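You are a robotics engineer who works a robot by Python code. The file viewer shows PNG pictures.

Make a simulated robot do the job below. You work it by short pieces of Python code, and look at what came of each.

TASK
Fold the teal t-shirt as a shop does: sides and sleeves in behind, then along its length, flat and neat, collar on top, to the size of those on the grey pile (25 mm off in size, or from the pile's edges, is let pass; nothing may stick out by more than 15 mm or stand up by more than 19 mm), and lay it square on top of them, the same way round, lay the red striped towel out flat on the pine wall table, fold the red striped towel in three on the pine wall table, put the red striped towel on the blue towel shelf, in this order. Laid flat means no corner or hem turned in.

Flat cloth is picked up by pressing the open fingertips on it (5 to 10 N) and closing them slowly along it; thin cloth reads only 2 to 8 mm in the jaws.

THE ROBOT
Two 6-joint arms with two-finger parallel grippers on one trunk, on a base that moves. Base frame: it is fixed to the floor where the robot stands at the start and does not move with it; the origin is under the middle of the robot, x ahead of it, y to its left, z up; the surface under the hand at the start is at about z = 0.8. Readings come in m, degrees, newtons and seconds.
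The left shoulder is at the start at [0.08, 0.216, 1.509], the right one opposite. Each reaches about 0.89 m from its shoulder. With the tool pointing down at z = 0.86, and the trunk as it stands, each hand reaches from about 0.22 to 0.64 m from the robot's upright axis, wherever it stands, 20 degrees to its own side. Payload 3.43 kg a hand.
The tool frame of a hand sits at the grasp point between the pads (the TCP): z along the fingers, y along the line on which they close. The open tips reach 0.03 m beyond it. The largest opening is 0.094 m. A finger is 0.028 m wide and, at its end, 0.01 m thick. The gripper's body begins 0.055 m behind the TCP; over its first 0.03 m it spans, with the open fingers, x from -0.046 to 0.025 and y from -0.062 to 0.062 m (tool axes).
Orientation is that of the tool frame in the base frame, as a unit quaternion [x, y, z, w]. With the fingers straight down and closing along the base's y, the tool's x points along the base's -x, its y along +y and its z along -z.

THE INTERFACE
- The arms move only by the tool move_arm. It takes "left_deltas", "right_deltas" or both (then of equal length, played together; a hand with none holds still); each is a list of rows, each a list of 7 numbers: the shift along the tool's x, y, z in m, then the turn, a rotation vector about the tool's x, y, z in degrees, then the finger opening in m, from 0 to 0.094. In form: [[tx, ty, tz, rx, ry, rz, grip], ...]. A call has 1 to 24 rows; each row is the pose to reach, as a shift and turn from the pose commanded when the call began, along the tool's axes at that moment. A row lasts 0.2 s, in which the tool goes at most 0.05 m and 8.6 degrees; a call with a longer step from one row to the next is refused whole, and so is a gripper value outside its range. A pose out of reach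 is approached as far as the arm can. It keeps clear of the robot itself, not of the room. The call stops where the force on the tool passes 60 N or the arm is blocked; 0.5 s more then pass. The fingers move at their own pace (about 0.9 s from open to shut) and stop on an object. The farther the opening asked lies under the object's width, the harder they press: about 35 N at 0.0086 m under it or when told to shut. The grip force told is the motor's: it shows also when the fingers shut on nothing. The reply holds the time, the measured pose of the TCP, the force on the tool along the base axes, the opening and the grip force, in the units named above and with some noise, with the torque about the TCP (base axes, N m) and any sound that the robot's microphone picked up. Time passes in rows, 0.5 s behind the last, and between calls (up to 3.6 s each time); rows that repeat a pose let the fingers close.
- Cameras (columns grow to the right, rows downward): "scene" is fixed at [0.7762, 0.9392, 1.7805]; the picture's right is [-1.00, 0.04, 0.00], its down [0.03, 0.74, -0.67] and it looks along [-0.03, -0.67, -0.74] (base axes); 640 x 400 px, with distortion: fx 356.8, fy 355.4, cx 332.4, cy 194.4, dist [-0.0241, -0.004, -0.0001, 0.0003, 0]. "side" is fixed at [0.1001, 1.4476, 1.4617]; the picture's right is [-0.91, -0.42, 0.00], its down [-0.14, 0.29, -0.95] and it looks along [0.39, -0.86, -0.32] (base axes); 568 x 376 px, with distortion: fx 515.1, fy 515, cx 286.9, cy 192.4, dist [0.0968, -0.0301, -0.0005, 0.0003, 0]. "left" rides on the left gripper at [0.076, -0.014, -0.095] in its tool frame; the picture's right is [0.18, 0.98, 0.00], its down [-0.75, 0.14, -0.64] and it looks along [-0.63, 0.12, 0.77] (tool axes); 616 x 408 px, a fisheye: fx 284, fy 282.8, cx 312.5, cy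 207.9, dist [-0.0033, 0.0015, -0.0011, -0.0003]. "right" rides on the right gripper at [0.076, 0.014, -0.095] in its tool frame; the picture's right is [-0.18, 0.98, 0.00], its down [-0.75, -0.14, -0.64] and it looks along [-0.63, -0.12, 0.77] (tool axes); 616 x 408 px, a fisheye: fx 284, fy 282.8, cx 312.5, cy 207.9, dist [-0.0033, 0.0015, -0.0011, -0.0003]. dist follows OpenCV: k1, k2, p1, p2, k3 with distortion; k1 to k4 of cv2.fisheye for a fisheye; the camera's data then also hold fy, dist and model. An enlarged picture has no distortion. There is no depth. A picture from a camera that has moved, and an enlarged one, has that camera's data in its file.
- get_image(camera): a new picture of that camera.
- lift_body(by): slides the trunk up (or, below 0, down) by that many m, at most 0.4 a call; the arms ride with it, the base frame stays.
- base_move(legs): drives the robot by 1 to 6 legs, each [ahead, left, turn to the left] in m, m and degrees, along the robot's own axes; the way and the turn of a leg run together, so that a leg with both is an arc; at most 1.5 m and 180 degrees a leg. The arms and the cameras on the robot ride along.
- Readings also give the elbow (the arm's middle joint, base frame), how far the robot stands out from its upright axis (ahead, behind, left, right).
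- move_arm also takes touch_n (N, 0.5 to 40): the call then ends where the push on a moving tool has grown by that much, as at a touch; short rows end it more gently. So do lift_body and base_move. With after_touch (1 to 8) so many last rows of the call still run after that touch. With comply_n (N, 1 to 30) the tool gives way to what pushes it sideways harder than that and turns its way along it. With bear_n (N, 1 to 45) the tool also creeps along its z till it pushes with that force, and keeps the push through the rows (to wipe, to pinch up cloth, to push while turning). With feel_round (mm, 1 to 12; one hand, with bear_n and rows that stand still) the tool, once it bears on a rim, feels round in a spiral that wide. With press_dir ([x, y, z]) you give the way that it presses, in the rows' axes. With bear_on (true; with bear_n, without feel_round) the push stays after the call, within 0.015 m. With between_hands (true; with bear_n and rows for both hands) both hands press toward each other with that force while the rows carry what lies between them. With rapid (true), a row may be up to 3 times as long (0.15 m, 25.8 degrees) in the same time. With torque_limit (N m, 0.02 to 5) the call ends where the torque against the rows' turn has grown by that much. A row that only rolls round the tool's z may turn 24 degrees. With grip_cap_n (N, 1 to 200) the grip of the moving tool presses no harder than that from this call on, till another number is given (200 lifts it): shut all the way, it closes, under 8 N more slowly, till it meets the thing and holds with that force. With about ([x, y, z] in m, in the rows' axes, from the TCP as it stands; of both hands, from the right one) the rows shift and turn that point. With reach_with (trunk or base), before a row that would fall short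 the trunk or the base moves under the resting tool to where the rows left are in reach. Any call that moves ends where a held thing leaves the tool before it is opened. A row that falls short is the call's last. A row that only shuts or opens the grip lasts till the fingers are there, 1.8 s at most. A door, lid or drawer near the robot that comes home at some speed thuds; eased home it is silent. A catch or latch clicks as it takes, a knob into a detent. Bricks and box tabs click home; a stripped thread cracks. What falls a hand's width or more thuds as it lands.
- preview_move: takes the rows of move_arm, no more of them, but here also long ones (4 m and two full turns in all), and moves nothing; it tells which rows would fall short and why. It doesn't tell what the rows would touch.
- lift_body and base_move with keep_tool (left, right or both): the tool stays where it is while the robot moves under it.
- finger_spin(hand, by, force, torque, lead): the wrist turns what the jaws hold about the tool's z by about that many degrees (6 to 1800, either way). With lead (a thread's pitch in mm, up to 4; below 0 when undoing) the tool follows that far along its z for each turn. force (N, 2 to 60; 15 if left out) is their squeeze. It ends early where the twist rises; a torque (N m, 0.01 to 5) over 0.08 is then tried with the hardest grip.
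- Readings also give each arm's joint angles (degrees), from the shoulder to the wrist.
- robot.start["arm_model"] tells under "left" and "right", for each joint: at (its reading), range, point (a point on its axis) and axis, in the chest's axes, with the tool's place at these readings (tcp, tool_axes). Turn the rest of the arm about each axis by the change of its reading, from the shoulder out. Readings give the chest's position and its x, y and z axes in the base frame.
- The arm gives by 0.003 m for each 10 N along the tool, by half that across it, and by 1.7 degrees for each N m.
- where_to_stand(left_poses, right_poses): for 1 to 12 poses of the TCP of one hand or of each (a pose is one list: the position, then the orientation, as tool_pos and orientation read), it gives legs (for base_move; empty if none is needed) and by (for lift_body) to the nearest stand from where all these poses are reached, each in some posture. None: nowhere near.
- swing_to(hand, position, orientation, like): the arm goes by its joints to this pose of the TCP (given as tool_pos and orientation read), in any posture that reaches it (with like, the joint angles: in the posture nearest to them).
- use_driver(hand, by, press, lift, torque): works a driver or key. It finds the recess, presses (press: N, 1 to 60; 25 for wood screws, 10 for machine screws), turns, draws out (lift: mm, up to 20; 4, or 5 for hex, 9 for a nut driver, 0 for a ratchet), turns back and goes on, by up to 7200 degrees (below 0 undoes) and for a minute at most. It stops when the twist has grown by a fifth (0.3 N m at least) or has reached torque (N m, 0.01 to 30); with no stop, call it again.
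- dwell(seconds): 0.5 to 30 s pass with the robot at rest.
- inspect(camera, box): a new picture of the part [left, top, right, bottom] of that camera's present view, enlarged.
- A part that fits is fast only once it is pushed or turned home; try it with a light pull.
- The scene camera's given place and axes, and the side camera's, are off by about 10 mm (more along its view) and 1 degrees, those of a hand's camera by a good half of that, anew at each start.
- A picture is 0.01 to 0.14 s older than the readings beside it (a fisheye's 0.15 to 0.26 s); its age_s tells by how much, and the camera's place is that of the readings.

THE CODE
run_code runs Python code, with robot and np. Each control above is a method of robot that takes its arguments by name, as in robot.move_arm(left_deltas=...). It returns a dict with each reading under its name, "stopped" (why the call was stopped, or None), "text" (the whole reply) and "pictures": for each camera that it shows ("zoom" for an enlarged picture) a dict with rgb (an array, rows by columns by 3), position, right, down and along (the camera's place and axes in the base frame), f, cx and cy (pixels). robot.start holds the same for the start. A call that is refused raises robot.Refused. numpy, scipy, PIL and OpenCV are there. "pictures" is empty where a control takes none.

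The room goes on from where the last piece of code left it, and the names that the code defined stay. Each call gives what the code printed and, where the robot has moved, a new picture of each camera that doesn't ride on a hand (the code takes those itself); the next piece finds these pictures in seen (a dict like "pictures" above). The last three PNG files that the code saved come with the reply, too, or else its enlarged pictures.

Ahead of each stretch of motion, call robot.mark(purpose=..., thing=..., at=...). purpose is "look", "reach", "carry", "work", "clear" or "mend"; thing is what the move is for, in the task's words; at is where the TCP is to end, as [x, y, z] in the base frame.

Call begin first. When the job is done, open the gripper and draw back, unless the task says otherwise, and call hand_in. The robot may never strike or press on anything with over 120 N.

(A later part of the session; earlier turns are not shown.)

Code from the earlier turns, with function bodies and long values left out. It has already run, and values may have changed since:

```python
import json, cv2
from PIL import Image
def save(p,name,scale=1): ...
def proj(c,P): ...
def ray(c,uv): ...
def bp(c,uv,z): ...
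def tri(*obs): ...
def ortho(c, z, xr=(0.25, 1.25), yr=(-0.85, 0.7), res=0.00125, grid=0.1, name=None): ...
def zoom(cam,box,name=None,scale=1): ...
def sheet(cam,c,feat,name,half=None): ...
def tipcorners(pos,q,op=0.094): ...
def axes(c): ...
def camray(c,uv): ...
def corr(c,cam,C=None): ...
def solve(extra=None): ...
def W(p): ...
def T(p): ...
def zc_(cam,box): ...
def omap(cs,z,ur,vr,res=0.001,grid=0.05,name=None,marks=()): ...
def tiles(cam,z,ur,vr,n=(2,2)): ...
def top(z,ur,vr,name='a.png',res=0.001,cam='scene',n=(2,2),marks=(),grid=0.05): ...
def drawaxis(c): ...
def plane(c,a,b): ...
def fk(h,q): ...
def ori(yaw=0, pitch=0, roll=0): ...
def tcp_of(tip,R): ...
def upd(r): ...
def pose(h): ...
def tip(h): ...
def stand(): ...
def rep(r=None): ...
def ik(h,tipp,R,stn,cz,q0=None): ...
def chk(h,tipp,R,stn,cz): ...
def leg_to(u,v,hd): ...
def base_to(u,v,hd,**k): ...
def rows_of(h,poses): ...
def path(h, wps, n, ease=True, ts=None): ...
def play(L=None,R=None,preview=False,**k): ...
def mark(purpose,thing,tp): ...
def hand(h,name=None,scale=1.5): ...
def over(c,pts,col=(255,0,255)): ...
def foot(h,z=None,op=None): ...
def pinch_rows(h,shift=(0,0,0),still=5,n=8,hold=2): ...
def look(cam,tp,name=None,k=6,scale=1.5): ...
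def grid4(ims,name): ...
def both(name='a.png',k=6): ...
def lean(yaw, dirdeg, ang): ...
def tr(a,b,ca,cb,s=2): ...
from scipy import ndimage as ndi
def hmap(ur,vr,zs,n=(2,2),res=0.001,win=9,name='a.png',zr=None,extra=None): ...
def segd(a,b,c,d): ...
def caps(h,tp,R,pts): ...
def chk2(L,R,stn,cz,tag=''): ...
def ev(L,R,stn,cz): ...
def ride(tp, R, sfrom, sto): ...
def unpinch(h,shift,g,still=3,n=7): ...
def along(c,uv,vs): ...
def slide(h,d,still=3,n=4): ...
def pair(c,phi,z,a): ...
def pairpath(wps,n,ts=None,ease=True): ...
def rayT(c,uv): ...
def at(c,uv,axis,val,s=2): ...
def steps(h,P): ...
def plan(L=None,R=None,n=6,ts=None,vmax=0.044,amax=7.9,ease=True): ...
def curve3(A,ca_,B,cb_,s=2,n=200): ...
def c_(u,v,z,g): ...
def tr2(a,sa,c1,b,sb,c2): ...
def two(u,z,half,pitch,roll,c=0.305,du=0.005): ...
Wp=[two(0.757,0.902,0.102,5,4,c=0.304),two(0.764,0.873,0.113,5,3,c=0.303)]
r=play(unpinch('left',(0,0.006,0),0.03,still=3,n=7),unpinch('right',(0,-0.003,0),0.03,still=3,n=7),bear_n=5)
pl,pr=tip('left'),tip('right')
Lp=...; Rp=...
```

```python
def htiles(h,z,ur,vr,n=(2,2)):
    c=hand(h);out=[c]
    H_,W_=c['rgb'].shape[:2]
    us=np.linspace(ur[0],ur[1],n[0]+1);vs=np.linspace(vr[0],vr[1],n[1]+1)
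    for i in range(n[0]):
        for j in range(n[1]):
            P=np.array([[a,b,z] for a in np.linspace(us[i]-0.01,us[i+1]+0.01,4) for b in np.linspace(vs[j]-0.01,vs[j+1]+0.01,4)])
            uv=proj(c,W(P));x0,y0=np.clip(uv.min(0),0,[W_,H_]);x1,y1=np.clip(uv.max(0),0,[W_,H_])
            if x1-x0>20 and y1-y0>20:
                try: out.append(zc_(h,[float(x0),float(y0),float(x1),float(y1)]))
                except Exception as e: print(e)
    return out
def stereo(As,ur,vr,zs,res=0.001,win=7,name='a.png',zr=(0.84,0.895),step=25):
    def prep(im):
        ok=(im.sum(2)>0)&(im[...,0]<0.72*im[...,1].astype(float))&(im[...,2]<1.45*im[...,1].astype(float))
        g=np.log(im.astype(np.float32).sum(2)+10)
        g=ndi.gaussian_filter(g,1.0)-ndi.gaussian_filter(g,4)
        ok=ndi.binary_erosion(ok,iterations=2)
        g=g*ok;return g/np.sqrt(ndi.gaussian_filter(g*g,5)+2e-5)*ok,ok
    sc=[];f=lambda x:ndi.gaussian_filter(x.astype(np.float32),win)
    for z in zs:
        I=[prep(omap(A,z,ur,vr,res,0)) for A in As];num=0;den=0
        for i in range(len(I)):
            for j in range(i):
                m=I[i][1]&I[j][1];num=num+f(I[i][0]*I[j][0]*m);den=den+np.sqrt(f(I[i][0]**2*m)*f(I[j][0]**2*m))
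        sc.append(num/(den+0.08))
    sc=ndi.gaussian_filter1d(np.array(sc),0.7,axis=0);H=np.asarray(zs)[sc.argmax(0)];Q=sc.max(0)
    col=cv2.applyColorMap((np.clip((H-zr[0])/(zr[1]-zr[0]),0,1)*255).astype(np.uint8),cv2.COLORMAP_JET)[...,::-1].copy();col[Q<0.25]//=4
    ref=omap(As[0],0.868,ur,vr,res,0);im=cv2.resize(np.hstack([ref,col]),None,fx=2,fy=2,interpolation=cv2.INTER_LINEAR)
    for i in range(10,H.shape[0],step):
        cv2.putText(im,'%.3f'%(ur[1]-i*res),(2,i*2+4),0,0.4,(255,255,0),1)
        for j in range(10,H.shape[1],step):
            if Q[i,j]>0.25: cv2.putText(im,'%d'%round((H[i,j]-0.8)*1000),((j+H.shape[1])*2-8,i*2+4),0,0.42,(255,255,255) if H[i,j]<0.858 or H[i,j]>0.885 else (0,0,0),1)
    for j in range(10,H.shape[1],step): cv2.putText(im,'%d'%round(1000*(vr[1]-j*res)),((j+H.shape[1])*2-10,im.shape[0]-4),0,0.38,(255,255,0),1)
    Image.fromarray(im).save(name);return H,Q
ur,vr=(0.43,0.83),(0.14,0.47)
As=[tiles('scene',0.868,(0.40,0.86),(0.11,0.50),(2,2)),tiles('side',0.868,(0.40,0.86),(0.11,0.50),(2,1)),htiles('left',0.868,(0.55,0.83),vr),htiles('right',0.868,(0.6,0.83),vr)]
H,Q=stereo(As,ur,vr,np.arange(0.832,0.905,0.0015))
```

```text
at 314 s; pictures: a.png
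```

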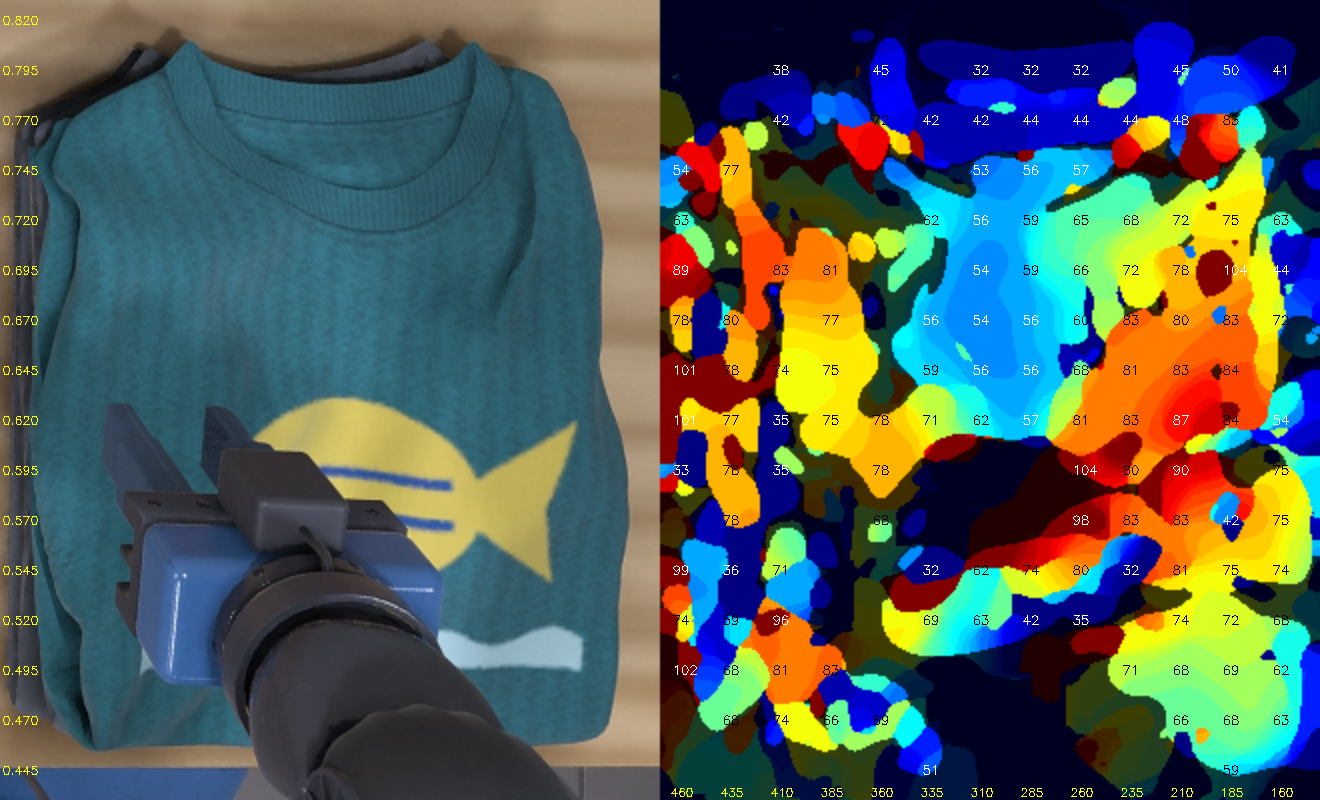

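```python
RL,RR=lean(-55,180,4),lean(55,180,4)
RL2,RR2=lean(-55,180,9),lean(55,180,9)
for u,a,b in[(0.70,RL,RR),(0.6,RL,RR),(0.55,RL,RR),(0.50,RL2,RR2)]:
    for z in(0.853,0.895): chk2(((u,0.397,z),a),((u-0.02,0.215,z),b),stand(),1.504,'%.2f %.3f'%(u,z))
```

```text
0.70 0.853 err 0.0 0.0 gap 0.067 (3, 3) [-15  20  60  -1 -77 -40] [-17  17  66  -1 -78 -38] elb z 1.18 1.17
0.70 0.895 err 0.0 0.0 gap 0.067 (3, 3) [-15  18  71  -1 -85 -40] [-17  15  75  -1 -87 -38] elb z 1.17 1.16
0.60 0.853 err 0.0 0.0 gap 0.067 (3, 3) [-19   3  83  -1 -83 -36] [-21   0  87  -1 -83 -34] elb z 1.14 1.14
0.60 0.895 err 0.0 0.0 gap 0.067 (3, 3) [-19   2  92  -1 -90 -36] [-21   0  95  -1 -91 -34] elb z 1.14 1.14
0.55 0.853 err 0.0 0.0 gap 0.067 (3, 3) [-22  -5  92  -2 -83 -33] [-25  -7  94  -2 -84 -30] elb z 1.14 1.14
0.55 0.895 err 0.0 0.0 gap 0.067 (3, 3) [-22  -5 100  -1 -91 -33] [-25  -8 102  -2 -91 -30] elb z 1.14 1.14
0.50 0.853 err 0.0 0.0 gap 0.067 (3, 3) [-28 -14 100  -4 -78 -27] [-31 -17 102  -5 -78 -23] elb z 1.14 1.15
0.50 0.895 err 0.0 0.0 gap 0.067 (3, 3) [-28 -15 109  -4 -86 -27] [-31 -18 111  -5 -85 -23] elb z 1.14 1.15
at 314 s; pictures: none, as the robot has not moved
```

```python
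mark('work','teal t-shirt',(0.60,0.397,0.853))
def pats(pts,R,g,zd=0.853,zu=0.895):
    o=[]
    for k,(u,v) in enumerate(pts):
        p=np.array([u,v,0.])
        if k: o.append((p+[0,0,zu],R,g))
        o+=[(p+[0,0,zd+0.014],R,g),(p+[0,0,zd],R,g),(p+[0,0,zd],R,g),(p+[0,0,zd+0.026],R,g)]
    return o
PL=[(0.705,0.402),(0.665,0.398),(0.625,0.394),(0.585,0.394),(0.545,0.398),(0.505,0.400)]
PR=[(0.700,0.212),(0.662,0.214),(0.624,0.212),(0.592,0.212),(0.562,0.212),(0.530,0.212)]
Lp,Rp=plan([((*PL[0],0.897),RL,0.036)],[((*PR[0],0.897),RR,0.036)],n=6)
n0=len(Lp);Lp+=pats(PL,RL,0.036);Rp+=pats(PR,RR,0.036)
k=n0+14
play(Lp[:k],Rp[:k]);play(Lp[k:],Rp[k:])
mark('clear','teal t-shirt',(0.39,0.44,0.95))
Lp,Rp=plan([((0.48,0.405,0.915),lean(-55,180,10),0.036),((0.39,0.44,0.95),lean(-55,180,28),0.036)],[((0.52,0.20,0.915),lean(55,180,8),0.036),((0.55,0.10,0.96),lean(40,180,14),0.036)],n=6)
play(Lp,Rp)
As=[tiles('scene',0.868,(0.40,0.86),(0.11,0.50),(2,2)),tiles('side',0.868,(0.40,0.86),(0.11,0.50),(2,1)),htiles('left',0.868,(0.45,0.83),vr),htiles('right',0.868,(0.45,0.83),vr)]
H,Q=stereo(As,ur,vr,np.arange(0.832,0.905,0.0015))
cb=look('side',(0.62,0.31,0.87),'b.png',k=3.2,scale=2)
```

```text
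left tip [0.6254 0.3945 0.8785] z [ 0.07  0.   -1.  ] open 0.0357 gf 0.0 F [1.1, 0.4, 1.5] q [-18.0, 6.3, 0.0, 84.2, -1.3, -86.5, -37.1]
right tip [0.6245 0.2121 0.8781] z [ 0.07 -0.01 -1.  ] open 0.0357 gf 0.0 F [-0.4, -0.4, 0.2] q [-19.0, 6.3, 0.0, 84.0, -1.8, -86.4, -35.7]
stand [0.154 0.302 0.1  ] chest z 1.5041 t 319.4
left tip [0.5049 0.3999 0.8794] z [ 0.07  0.   -1.  ] open 0.0357 gf 0.0 F [0.4, 0.1, 0.8] q [-24.5, -11.8, 0.0, 103.5, -1.7, -88.0, -30.6]
right tip [0.5302 0.2122 0.8792] z [ 0.07  0.   -1.  ] open 0.0357 gf 0.0 F [0.5, 0.6, -1.4] q [-24.3, -7.6, 0.0, 99.5, -1.5, -88.4, -30.4]
stand [0.154 0.302 0.1  ] chest z 1.5042 t 323.0
left tip [0.3899 0.4398 0.9505] z [ 0.47 -0.   -0.88] open 0.0357 gf 0.0 F [0.3, 0.8, -1.0] q [-58.8, -44.1, 0.0, 129.9, -25.0, -72.0, 8.7]
right tip [0.5498 0.0998 0.9607] z [ 0.24  0.   -0.97] open 0.0357 gf 0.1 F [0.2, 0.9, -0.2] q [-3.2, -14.9, 0.0, 119.5, -0.8, -90.7, -37.0]
stand [0.154 0.302 0.1  ] chest z 1.5042 t 324.8
at 325 s; pictures: scene, side, a.png, b.png
```

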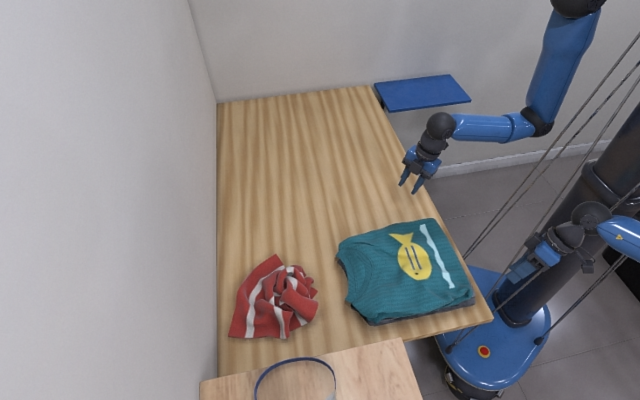

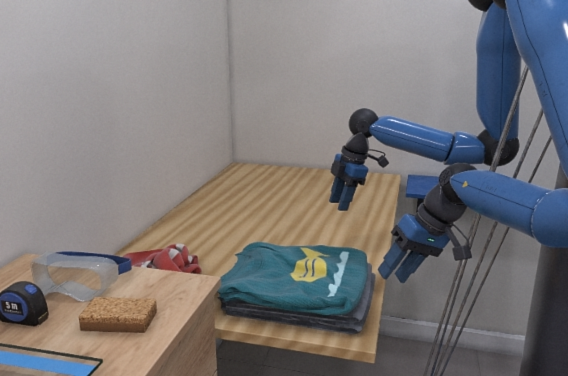

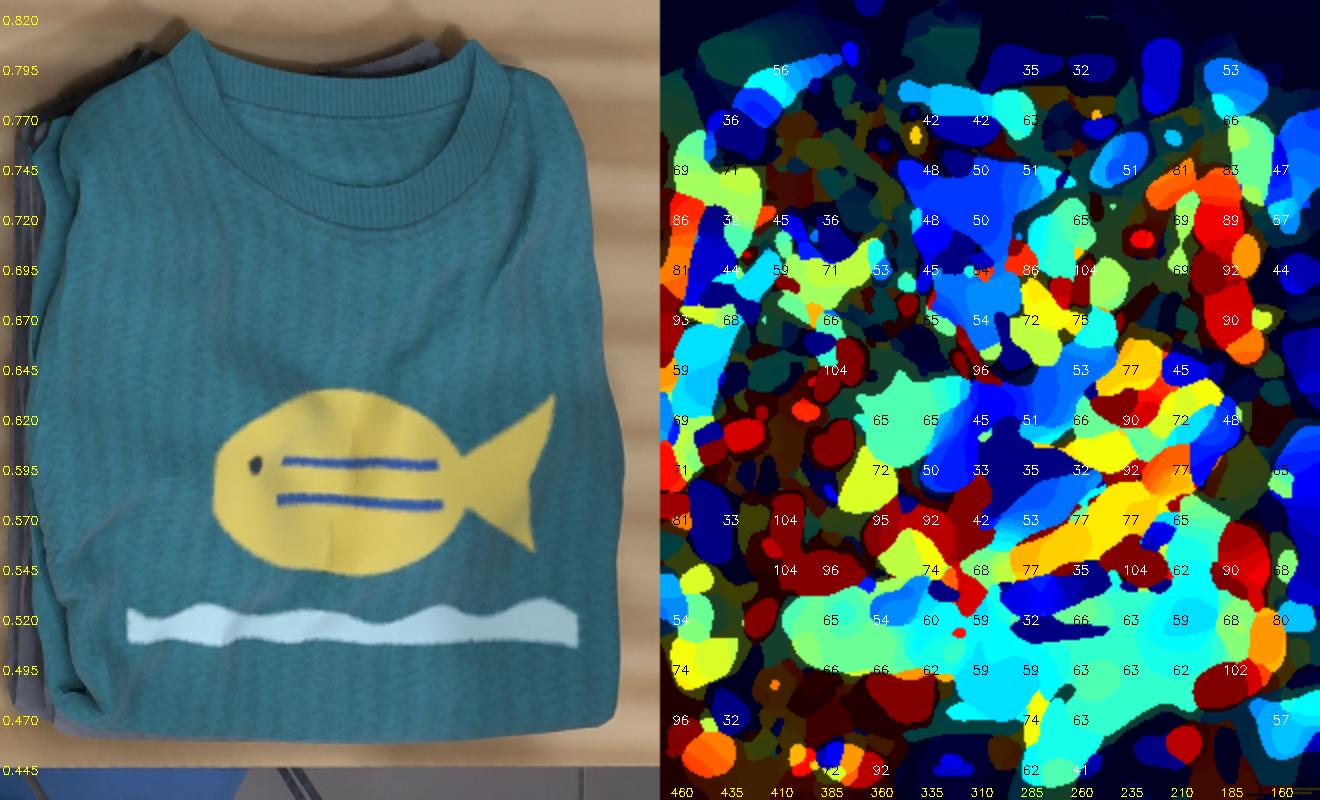

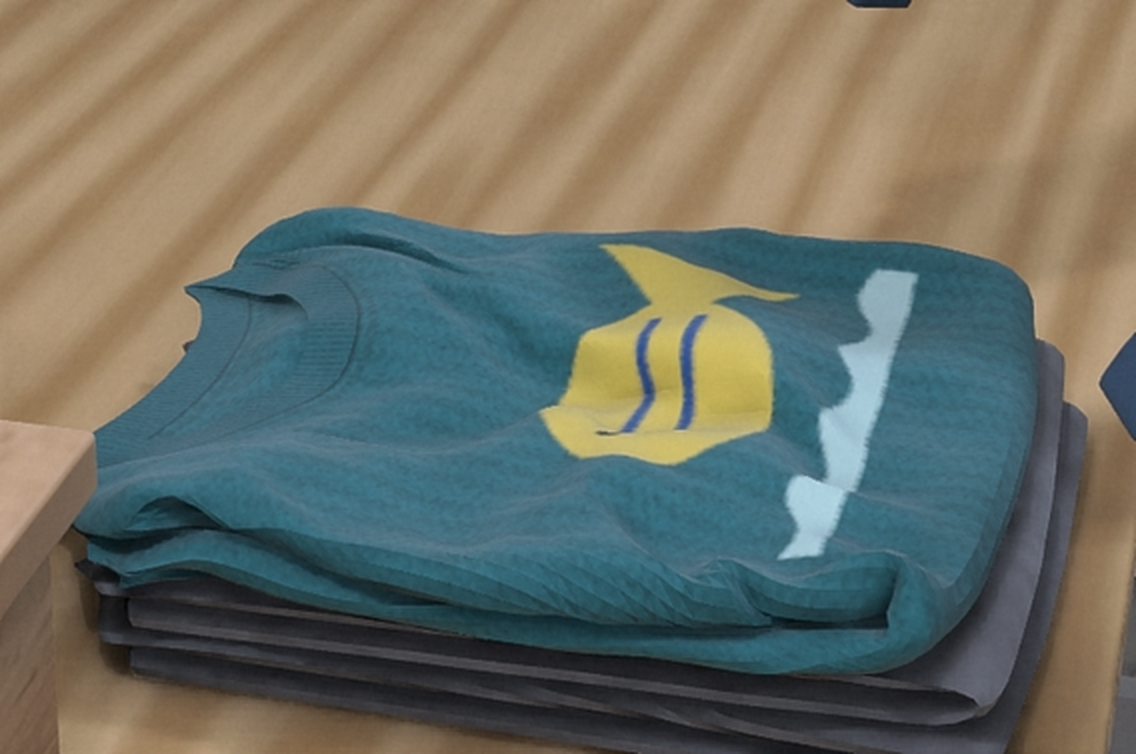

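```python
def stereo2(ur,vr,zs,res=0.001,win=8,name='a.png',zr=(0.84,0.89),step=25,n=((3,3),(3,2))):
    zc=np.mean(zs);m=0.03
    A=tiles('scene',zc,(ur[0]-m,ur[1]+m),(vr[0]-m,vr[1]+m),n[0]);B=tiles('side',zc,(ur[0]-m,ur[1]+m),(vr[0]-m,vr[1]+m),n[1])
    def prep(im):
        g=np.log(im.astype(np.float32).sum(2)+10)
        g=ndi.gaussian_filter(g,(0.9,1.8))-ndi.gaussian_filter(g,(3,5))
        return g/np.sqrt(ndi.gaussian_filter(g*g,4)+1e-6)
    sc=[];f=lambda x:ndi.gaussian_filter(x,win*0.6)
    for z in zs:
        a=prep(omap(A,z,ur,vr,res,0));b=prep(omap(B,z,ur,vr,res,0));sc.append(f(a*b)/np.sqrt(f(a*a)*f(b*b)+1e-9))
    sc=np.array(sc,np.float32);C=(1-sc)[:,::3,::3];n_=len(zs);dz=np.abs(np.arange(n_)[:,None]-np.arange(n_)[None])
    Pn=np.minimum(0.12*dz+0.03*dz**2,3.0).astype(np.float32);Sg=np.zeros_like(C)
    for ax in(1,2):
        for rev in(0,1):
            X=np.moveaxis(C,ax,0);X=X[::-1] if rev else X;L=np.empty_like(X);L[0]=X[0]
            for i in range(1,len(X)):
                m_=(L[i-1][None]+Pn[:,:,None]).min(1);L[i]=X[i]+m_-m_.min(0)
            L=L[::-1] if rev else L;Sg+=np.moveaxis(L,0,ax)
    k=Sg.argmin(0);H=cv2.resize(np.asarray(zs,np.float32)[k],sc.shape[:0:-1],interpolation=cv2.INTER_LINEAR);Q=cv2.resize(np.take_along_axis(1-C,k[None],0)[0],sc.shape[:0:-1])
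    us=np.arange(ur[1],ur[0],-res);vs=np.arange(vr[1],vr[0],-res)
    ref=np.zeros(H.shape+(3,),np.uint8)
    for z in zs:
        mk=np.abs(H-z)<=(zs[1]-zs[0])*0.51
        if mk.any(): ref[mk]=omap(A,z,ur,vr,res,0)[mk]
    col=cv2.applyColorMap((np.clip((H-zr[0])/(zr[1]-zr[0]),0,1)*255).astype(np.uint8),cv2.COLORMAP_JET)[...,::-1].copy();col[Q<0.15]//=2
    im=cv2.resize(np.hstack([ref,col]),None,fx=2,fy=2,interpolation=cv2.INTER_LINEAR)
    for i in range(10,H.shape[0],step):
        cv2.putText(im,'%.3f'%(ur[1]-i*res),(2,i*2+4),0,0.4,(255,255,0),1)
        for j in range(10,H.shape[1],step):
            t=(H[i,j]-zr[0])/(zr[1]-zr[0]);cv2.putText(im,'%d'%round((H[i,j]-0.8)*1000),((j+H.shape[1])*2-8,i*2+4),0,0.42,(255,255,255) if t<0.3 or t>0.85 or Q[i,j]<0.15 else (0,0,0),1)
    for j in range(10,H.shape[1],step):
        for o in(0,H.shape[1]): cv2.putText(im,'%d'%round(1000*(vr[1]-j*res)),((j+o)*2-10,im.shape[0]-4),0,0.38,(255,255,0),1)
    Image.fromarray(im).save(name);return H,Q,ref
H,Q,ref=stereo2(ur,vr,np.arange(0.826,0.90,0.0015))
m=(ref[...,0]<0.6*ref[...,2])|((ref[...,0]>150)&(ref[...,1]>170));m=ndi.binary_erosion(ndi.binary_fill_holes(m),iterations=6)
print(np.percentile(H[m&(Q>0.15)],[5,25,50,75,90,98,99.5]))
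ca=look('scene',(0.63,0.30,0.87),'b.png',k=3.0,scale=2)
```

```text
[0.83699995 0.85299999 0.86250001 0.86750001 0.87099999 0.87550002
 0.87699997]
at 325 s; pictures: a.png, b.png
```

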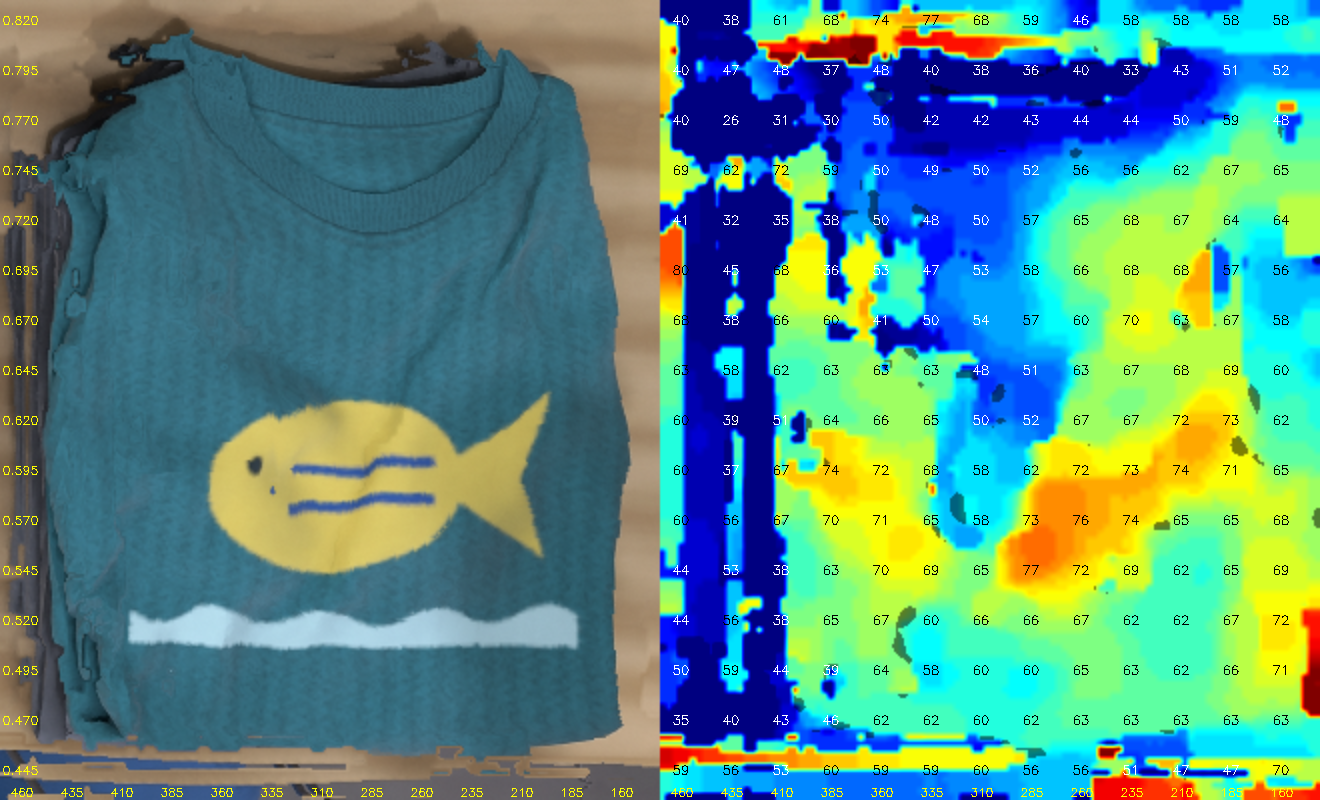

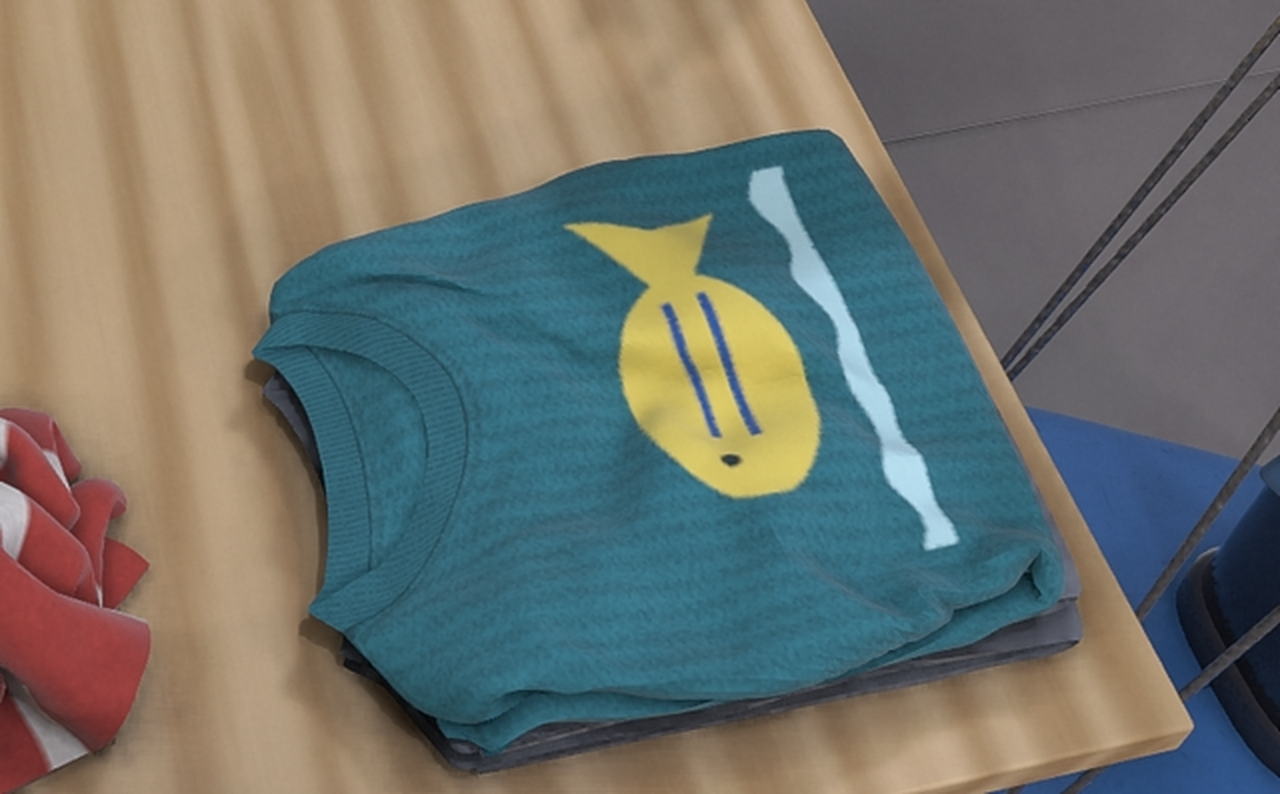

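```python
f=lambda c,uv,ax,val:[float(x) for x in at(c,uv,ax,val)]
for nm,uv,z in[('fold R',(1035,330),0.85),('fold mid',(1020,460),0.85),('fold L',(985,570),0.85),('fold L2',(945,635),0.845),('pile R',(1062,365),0.828),('pile L',(1003,695),0.828),('pile low R',(1086,420),0.81),('pile low L',(1025,745),0.81)]:
    print(nm,f(cb,uv,2,z))
ca2=ca
for nm,a,b in[('Rtip',(251,355),(186,287)),('Lfoldcorner top',(1038,548),(890,558)),('L lip',(520,692),(185,497)),('L hem corner',(488,752),(128,588)),('pile Lcorner',(1077,596),(985,712))]:
    print(nm,tr(a,b,ca,cb))
zl=hand('left','a.png');zr_=hand('right','b.png')
```

```text
fold R [0.4584, 0.1853, 0.85]
fold mid [0.4528, 0.2925, 0.85]
fold L [0.4563, 0.3734, 0.85]
fold L2 [0.4653, 0.4105, 0.845]
pile R [0.4478, 0.1701, 0.828]
pile L [0.4443, 0.4156, 0.828]
pile low R [0.4362, 0.1806, 0.81]
pile low L [0.4359, 0.4162, 0.81]
Rtip (array([0.807 , 0.2188, 0.842 ]), [0.0007, 0.0007])
Lfoldcorner top (array([0.4824, 0.4238, 0.881 ]), [0.0014, 0.0014])
L lip (array([0.7314, 0.4319, 0.8712]), [0.0018, 0.0018])
L hem corner (array([0.748 , 0.4442, 0.8402]), [0.0006, 0.0006])
pile Lcorner (array([0.4485, 0.4293, 0.8295]), [0.0003, 0.0003])
at 325 s; pictures: a.png, b.png
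```

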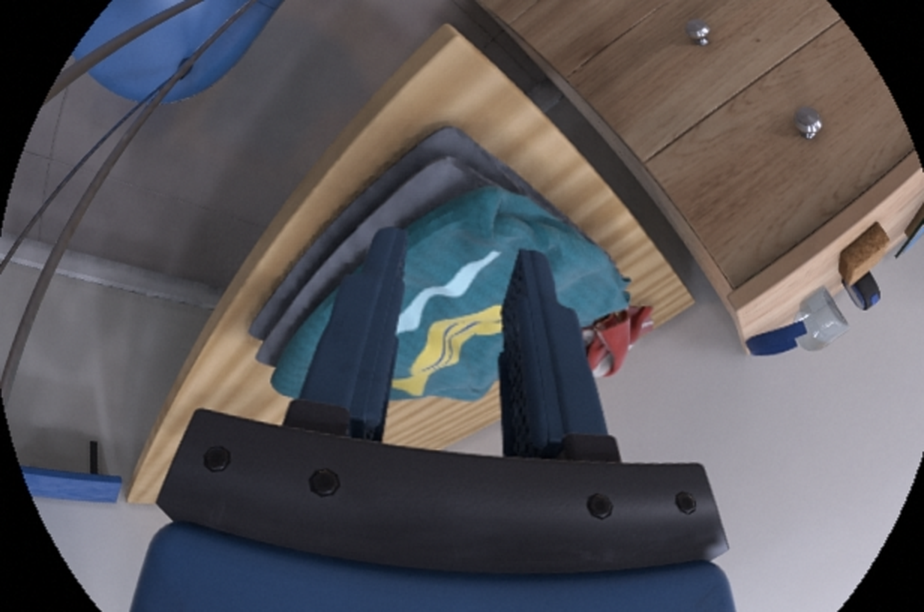

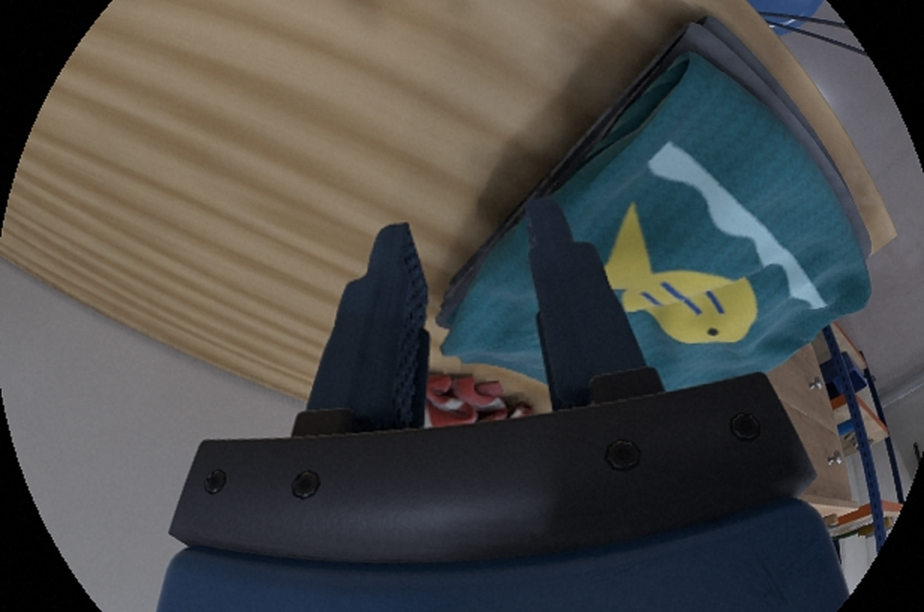

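```python
mark('work','teal t-shirt',(0.482,0.418,0.853))
def pat1(u,v,R,g,zd=0.852,du=-0.003):
    return [(np.array([u,v,zd+0.014]),R,g),(np.array([u+du/2,v,zd]),R,g),(np.array([u+du,v,zd]),R,g),(np.array([u+du,v,zd+0.028]),R,g)]
def hop(a,b,n,z=0.898):
    o=[]
    for i in range(1,n+1):
        s=i/n;p=a[0]*(1-s)+np.array([b[0],b[1],z])*s;p[2]=z;o.append((p,b[2],a[2]*(1-s)+b[3]*s))
    return o
SL=[(0.486,0.414,RL,0.014),(0.560,0.362,RL,0.03),(0.600,0.392,RL,0.02),(0.730,0.414,RL,0.014)]
SR=[(0.515,0.186,RR,0.014),(0.610,0.180+0.018,RR,0.02),(0.730,0.196,RR,0.02),(0.562,0.266,RR,0.026)]
SL=[SL[0],SL[2],SL[1],SL[3]]
Lp,Rp=plan([((SL[0][0],SL[0][1],0.903),RL,SL[0][3])],[((SR[0][0],SR[0][1],0.898),RR,SR[0][3])],n=5)
cuts=[]
for k in range(4):
    if k:
        n=int(np.ceil(max(np.hypot(*(np.array(Q_[k][:2])-Q_[k-1][:2])) for Q_ in(SL,SR))/0.042))
        Lp+=hop(Lp[-1],SL[k],n);Rp+=hop(Rp[-1],SR[k],n)
    Lp+=pat1(*SL[k]);Rp+=pat1(*SR[k]);cuts.append(len(Lp))
print(cuts)
for i in range(0,len(Lp),2): chk2(Lp[i],Rp[i],stand(),1.504,str(i))
```

```text
[9, 16, 23, 32]
0 err 0.0 0.0 gap 0.241 (1, 1) [-48 -40 129 -19 -72  -4] [ -5 -15 118  -1 -91 -37] elb z 1.20 1.14
2 err 0.0 0.0 gap 0.169 (3, 3) [-30 -27 121  -6 -83 -25] [-14 -14 112  -2 -91 -36] elb z 1.16 1.14
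4 err 0.0 0.0 gap 0.114 (3, 3) [-24 -16 111  -2 -92 -31] [-21 -12 107  -1 -91 -34] elb z 1.15 1.14
6 err 0.0 0.0 gap 0.114 (3, 3) [-24 -15 101  -2 -83 -31] [-21 -11  98  -1 -83 -34] elb z 1.14 1.14
8 err 0.0 0.0 gap 0.114 (3, 3) [-24 -16 107  -2 -87 -31] [-21 -12 104  -1 -88 -34] elb z 1.15 1.14
10 err 0.0 0.0 gap 0.090 (3, 3) [-21  -4  99  -1 -92 -34] [-18  -2  97  -1 -91 -37] elb z 1.14 1.14
12 err 0.0 0.0 gap 0.078 (3, 3) [-20   3  86  -1 -85 -35] [-17   4  85  -1 -85 -38] elb z 1.14 1.14
14 err 0.0 0.0 gap 0.078 (3, 3) [-20   3  83  -1 -83 -35] [-17   3  83  -1 -82 -38] elb z 1.14 1.14
16 err 0.0 0.0 gap 0.082 (3, 3) [-22   1  94  -2 -91 -33] [-15   9  84  -1 -89 -39] elb z 1.14 1.15
18 err 0.0 0.0 gap 0.101 (1, 1) [-27  -2  97  -2 -92 -28] [-13  23  64  -1 -83 -42] elb z 1.14 1.19
20 err 0.0 0.0 gap 0.104 (1, 1) [-27  -1  88  -2 -83 -28] [-13  25  52  -1 -73 -42] elb z 1.14 1.19
22 err 0.0 0.0 gap 0.102 (1, 1) [-27  -2  94  -2 -88 -28] [-13  23  61  -1 -80 -42] elb z 1.14 1.19
24 err 0.0 0.0 gap 0.048 (3, 3) [-20   7  87  -1 -90 -35] [-18  12  80  -1 -88 -36] elb z 1.15 1.16
26 err 0.0 0.0 gap 0.072 (1, 1) [-14  17  73  -1 -86 -41] [-26   4  90  -2 -91 -29] elb z 1.17 1.15
28 err 0.0 0.0 gap 0.084 (1, 1) [-12  25  56  -1 -76 -43] [-30   1  88  -2 -86 -25] elb z 1.19 1.14
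30 err 0.0 0.0 gap 0.086 (1, 1) [-12  25  53  -1 -74 -42] [-30   1  86  -2 -83 -25] elb z 1.19 1.14
at 325 s; pictures: none, as the robot has not moved
```

```python
SL=[(0.486,0.414,RL,0.014),(0.560,0.362,RL,0.03),(0.600,0.392,RL,0.02),(0.730,0.414,RL,0.014)]
SR=[(0.515,0.186,RR,0.014),(0.730,0.196,RR,0.02),(0.610,0.200,RR,0.02),(0.562,0.266,RR,0.026)]
Lp,Rp=plan([((SL[0][0],SL[0][1],0.903),RL,SL[0][3])],[((SR[0][0],SR[0][1],0.898),RR,SR[0][3])],n=5)
cuts=[]
for k in range(4):
    if k:
        n=int(np.ceil(max(np.hypot(*(np.array(Q_[k][:2])-Q_[k-1][:2])) for Q_ in(SL,SR))/0.042))
        Lp+=hop(Lp[-1],SL[k],n);Rp+=hop(Rp[-1],SR[k],n)
    Lp+=pat1(*SL[k]);Rp+=pat1(*SR[k]);cuts.append(len(Lp))
print(cuts)
for i in (10,12,20,22,27,28): chk2(Lp[i],Rp[i],stand(),1.504,str(i))
k=cuts[1]
play(Lp[:k],Rp[:k]);play(Lp[k:],Rp[k:])
mark('reach','red striped towel',(0.98,0.155,0.81))
Lp,Rp=plan([((0.70,0.42,0.925),lean(-50,180,8),0.02),((0.42,0.44,1.02),lean(-20,180,32),0.04)],[((0.58,0.24,0.925),lean(45,180,8),0.03),((0.80,0.10,1.03),ori(0,18),0.04)],n=10,ts=[0.25,1])
r=play(Lp,Rp,preview=True)
if 'every row' in r['text']: play(Lp,Rp)
H,Q,ref=stereo2(ur,vr,np.arange(0.826,0.90,0.0015))
cb=look('side',(0.62,0.31,0.87),'b.png',k=3.2,scale=2);cr=hand('right','c.png')
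```

```text
[9, 19, 26, 34]
10 err 0.0 0.0 gap 0.108 (3, 3) [-25 -11 106  -2 -91 -30] [-17  -1  96  -1 -91 -38] elb z 1.14 1.14
12 err 0.0 0.0 gap 0.112 (1, 1) [-26  -6 102  -2 -92 -29] [-15  10  82  -1 -89 -40] elb z 1.14 1.15
20 err 0.0 0.0 gap 0.081 (3, 3) [-22   1  94  -1 -91 -33] [-16   9  84  -1 -89 -39] elb z 1.14 1.15
22 err 0.0 0.0 gap 0.076 (3, 3) [-20   3  86  -1 -85 -35] [-17   4  85  -1 -85 -37] elb z 1.14 1.14
27 err 0.0 0.0 gap 0.076 (3, 3) [-16  12  80  -1 -88 -39] [-24   1  94  -2 -91 -31] elb z 1.16 1.14
28 err 0.0 0.0 gap 0.084 (1, 1) [-14  17  73  -1 -86 -41] [-27   1  94  -2 -91 -28] elb z 1.17 1.14
left tip [0.5571 0.3624 0.8794] z [ 0.07  0.01 -1.  ] open 0.03 gf 0.1 F [0.9, 0.5, 1.2] q [-26.9, -1.8, 0.0, 93.7, -2.1, -88.4, -28.1]
right tip [0.7275 0.1958 0.8798] z [ 0.07 -0.   -1.  ] open 0.021 gf 0.0 F [-0.2, -0.4, -1.4] q [-13.1, 23.5, 0.0, 60.1, -1.1, -79.8, -41.4]
stand [0.154 0.302 0.1  ] chest z 1.5042 t 329.4
left tip [0.7267 0.4133 0.8798] z [ 0.06 -0.01 -1.  ] open 0.0139 gf 0.1 F [0.0, 2.6, 1.9] q [-12.0, 23.3, 0.0, 60.5, -0.3, -80.0, -43.4]
right tip [0.5581 0.2656 0.8802] z [ 0.07  0.   -1.  ] open 0.026 gf 0.1 F [0.6, 0.7, -1.3] q [-30.3, 0.2, 0.0, 91.6, -1.9, -88.2, -24.8]
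stand [0.154 0.302 0.1  ] chest z 1.5042 t 333.0
every row is in reach
left tip [0.4194 0.4385 1.0186] z [ 0.54  0.01 -0.84] open 0.0399 gf 0.1 F [1.6, 0.8, 2.1] q [-52.5, -43.0, 0.0, 140.2, -26.0, -77.7, 33.5]
right tip [0.7999 0.1001 1.0305] z [ 0.31 -0.   -0.95] open 0.0412 gf 0.1 F [2.2, 0.9, -0.2] q [-1.8, 23.9, 0.0, 84.7, -0.8, -90.4, 1.8]
stand [0.154 0.302 0.1  ] chest z 1.5042 t 336.5
at 337 s; pictures: scene, side, a.png, b.png, c.png
```

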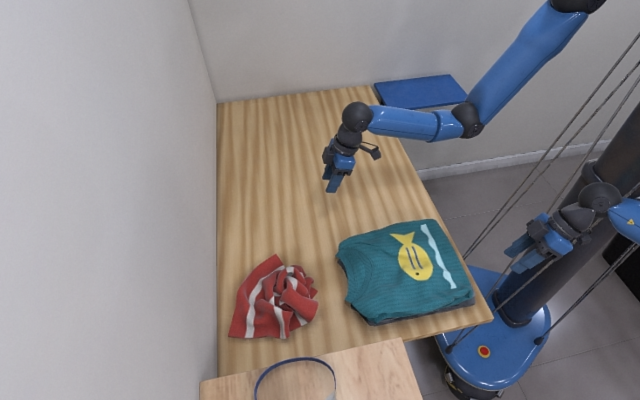

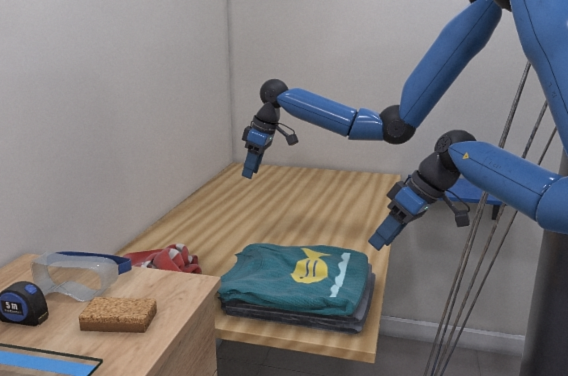

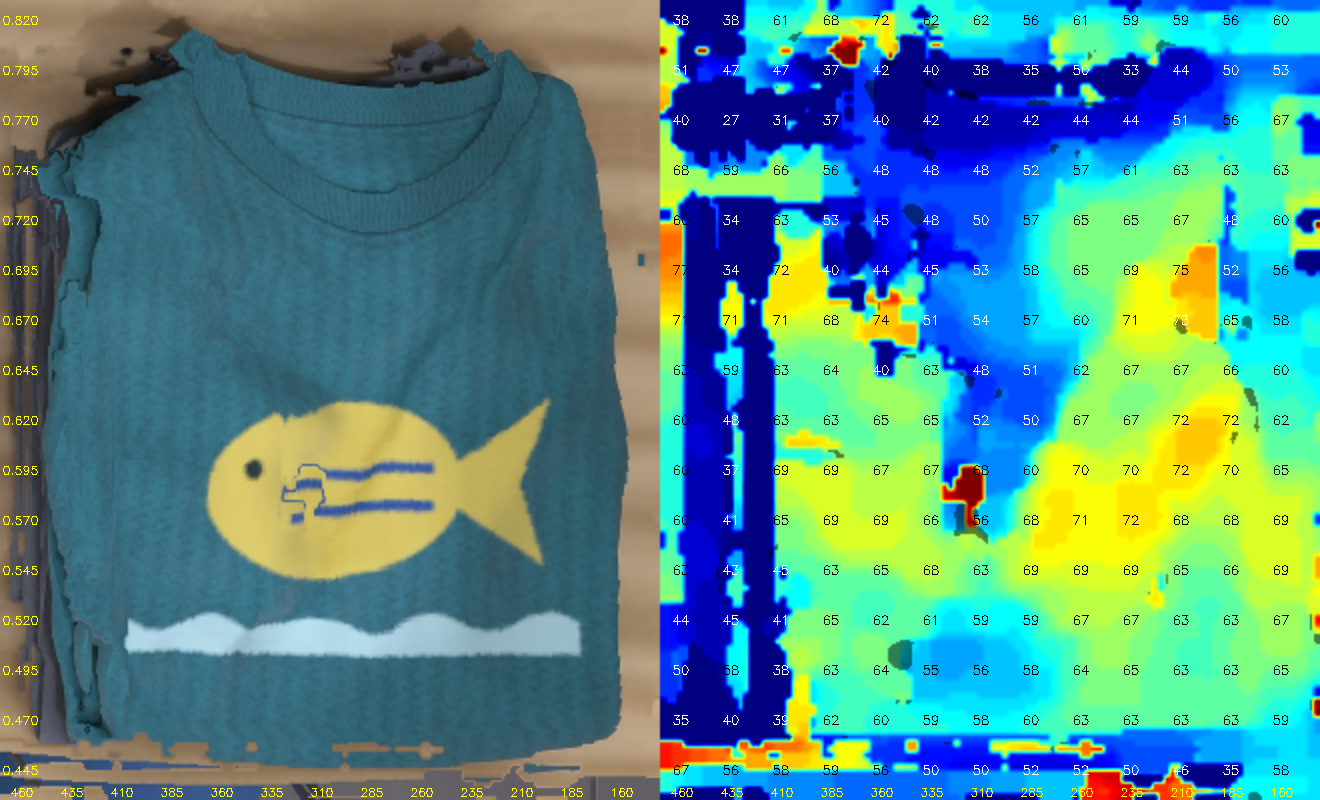

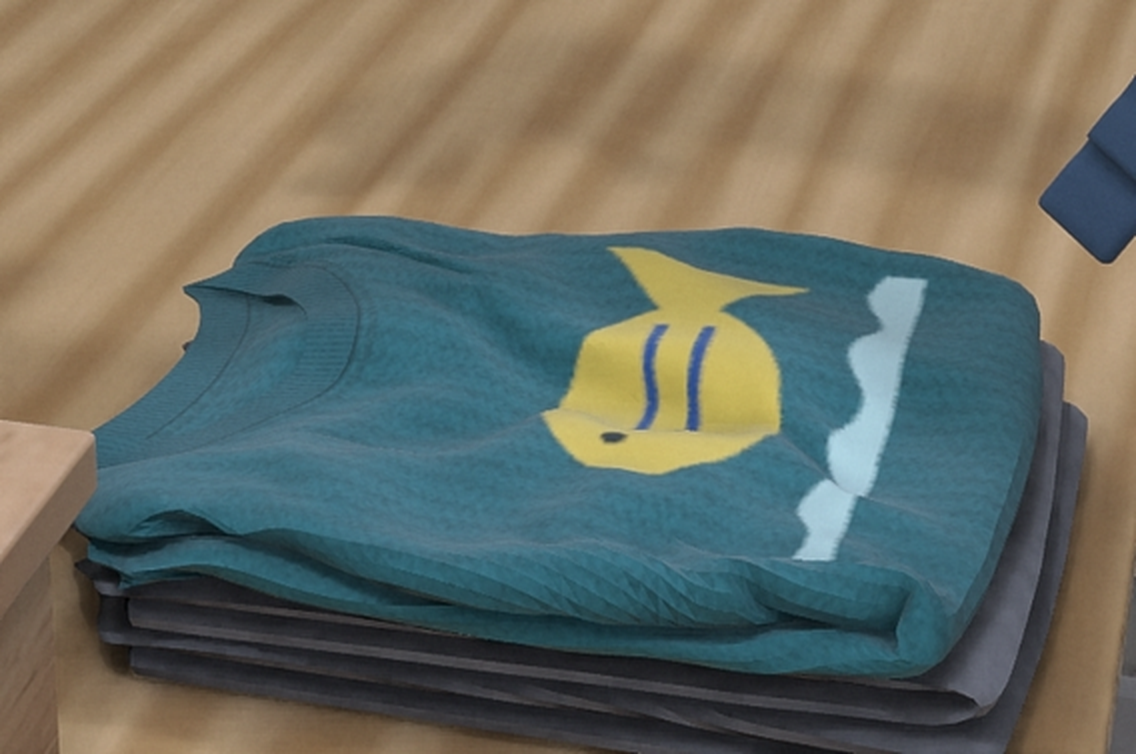

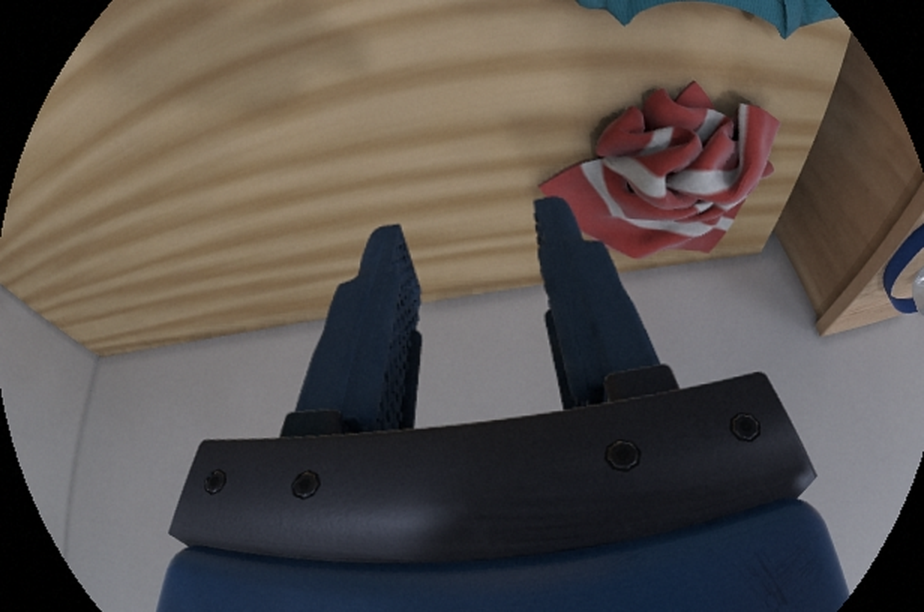

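```python
top(0.852,(0.42,0.84),(0.12,0.49),'a.png',res=0.0004,n=(3,3),grid=0.025)
top(0.803,(0.84,1.17),(0.10,0.46),'b.png',res=0.0004,grid=0.025)
z1=zc_('right',[345,40,535,185]);save(z1,'c.png',1.7)
```

```text
at 337 s; pictures: a.png, b.png, c.png
```

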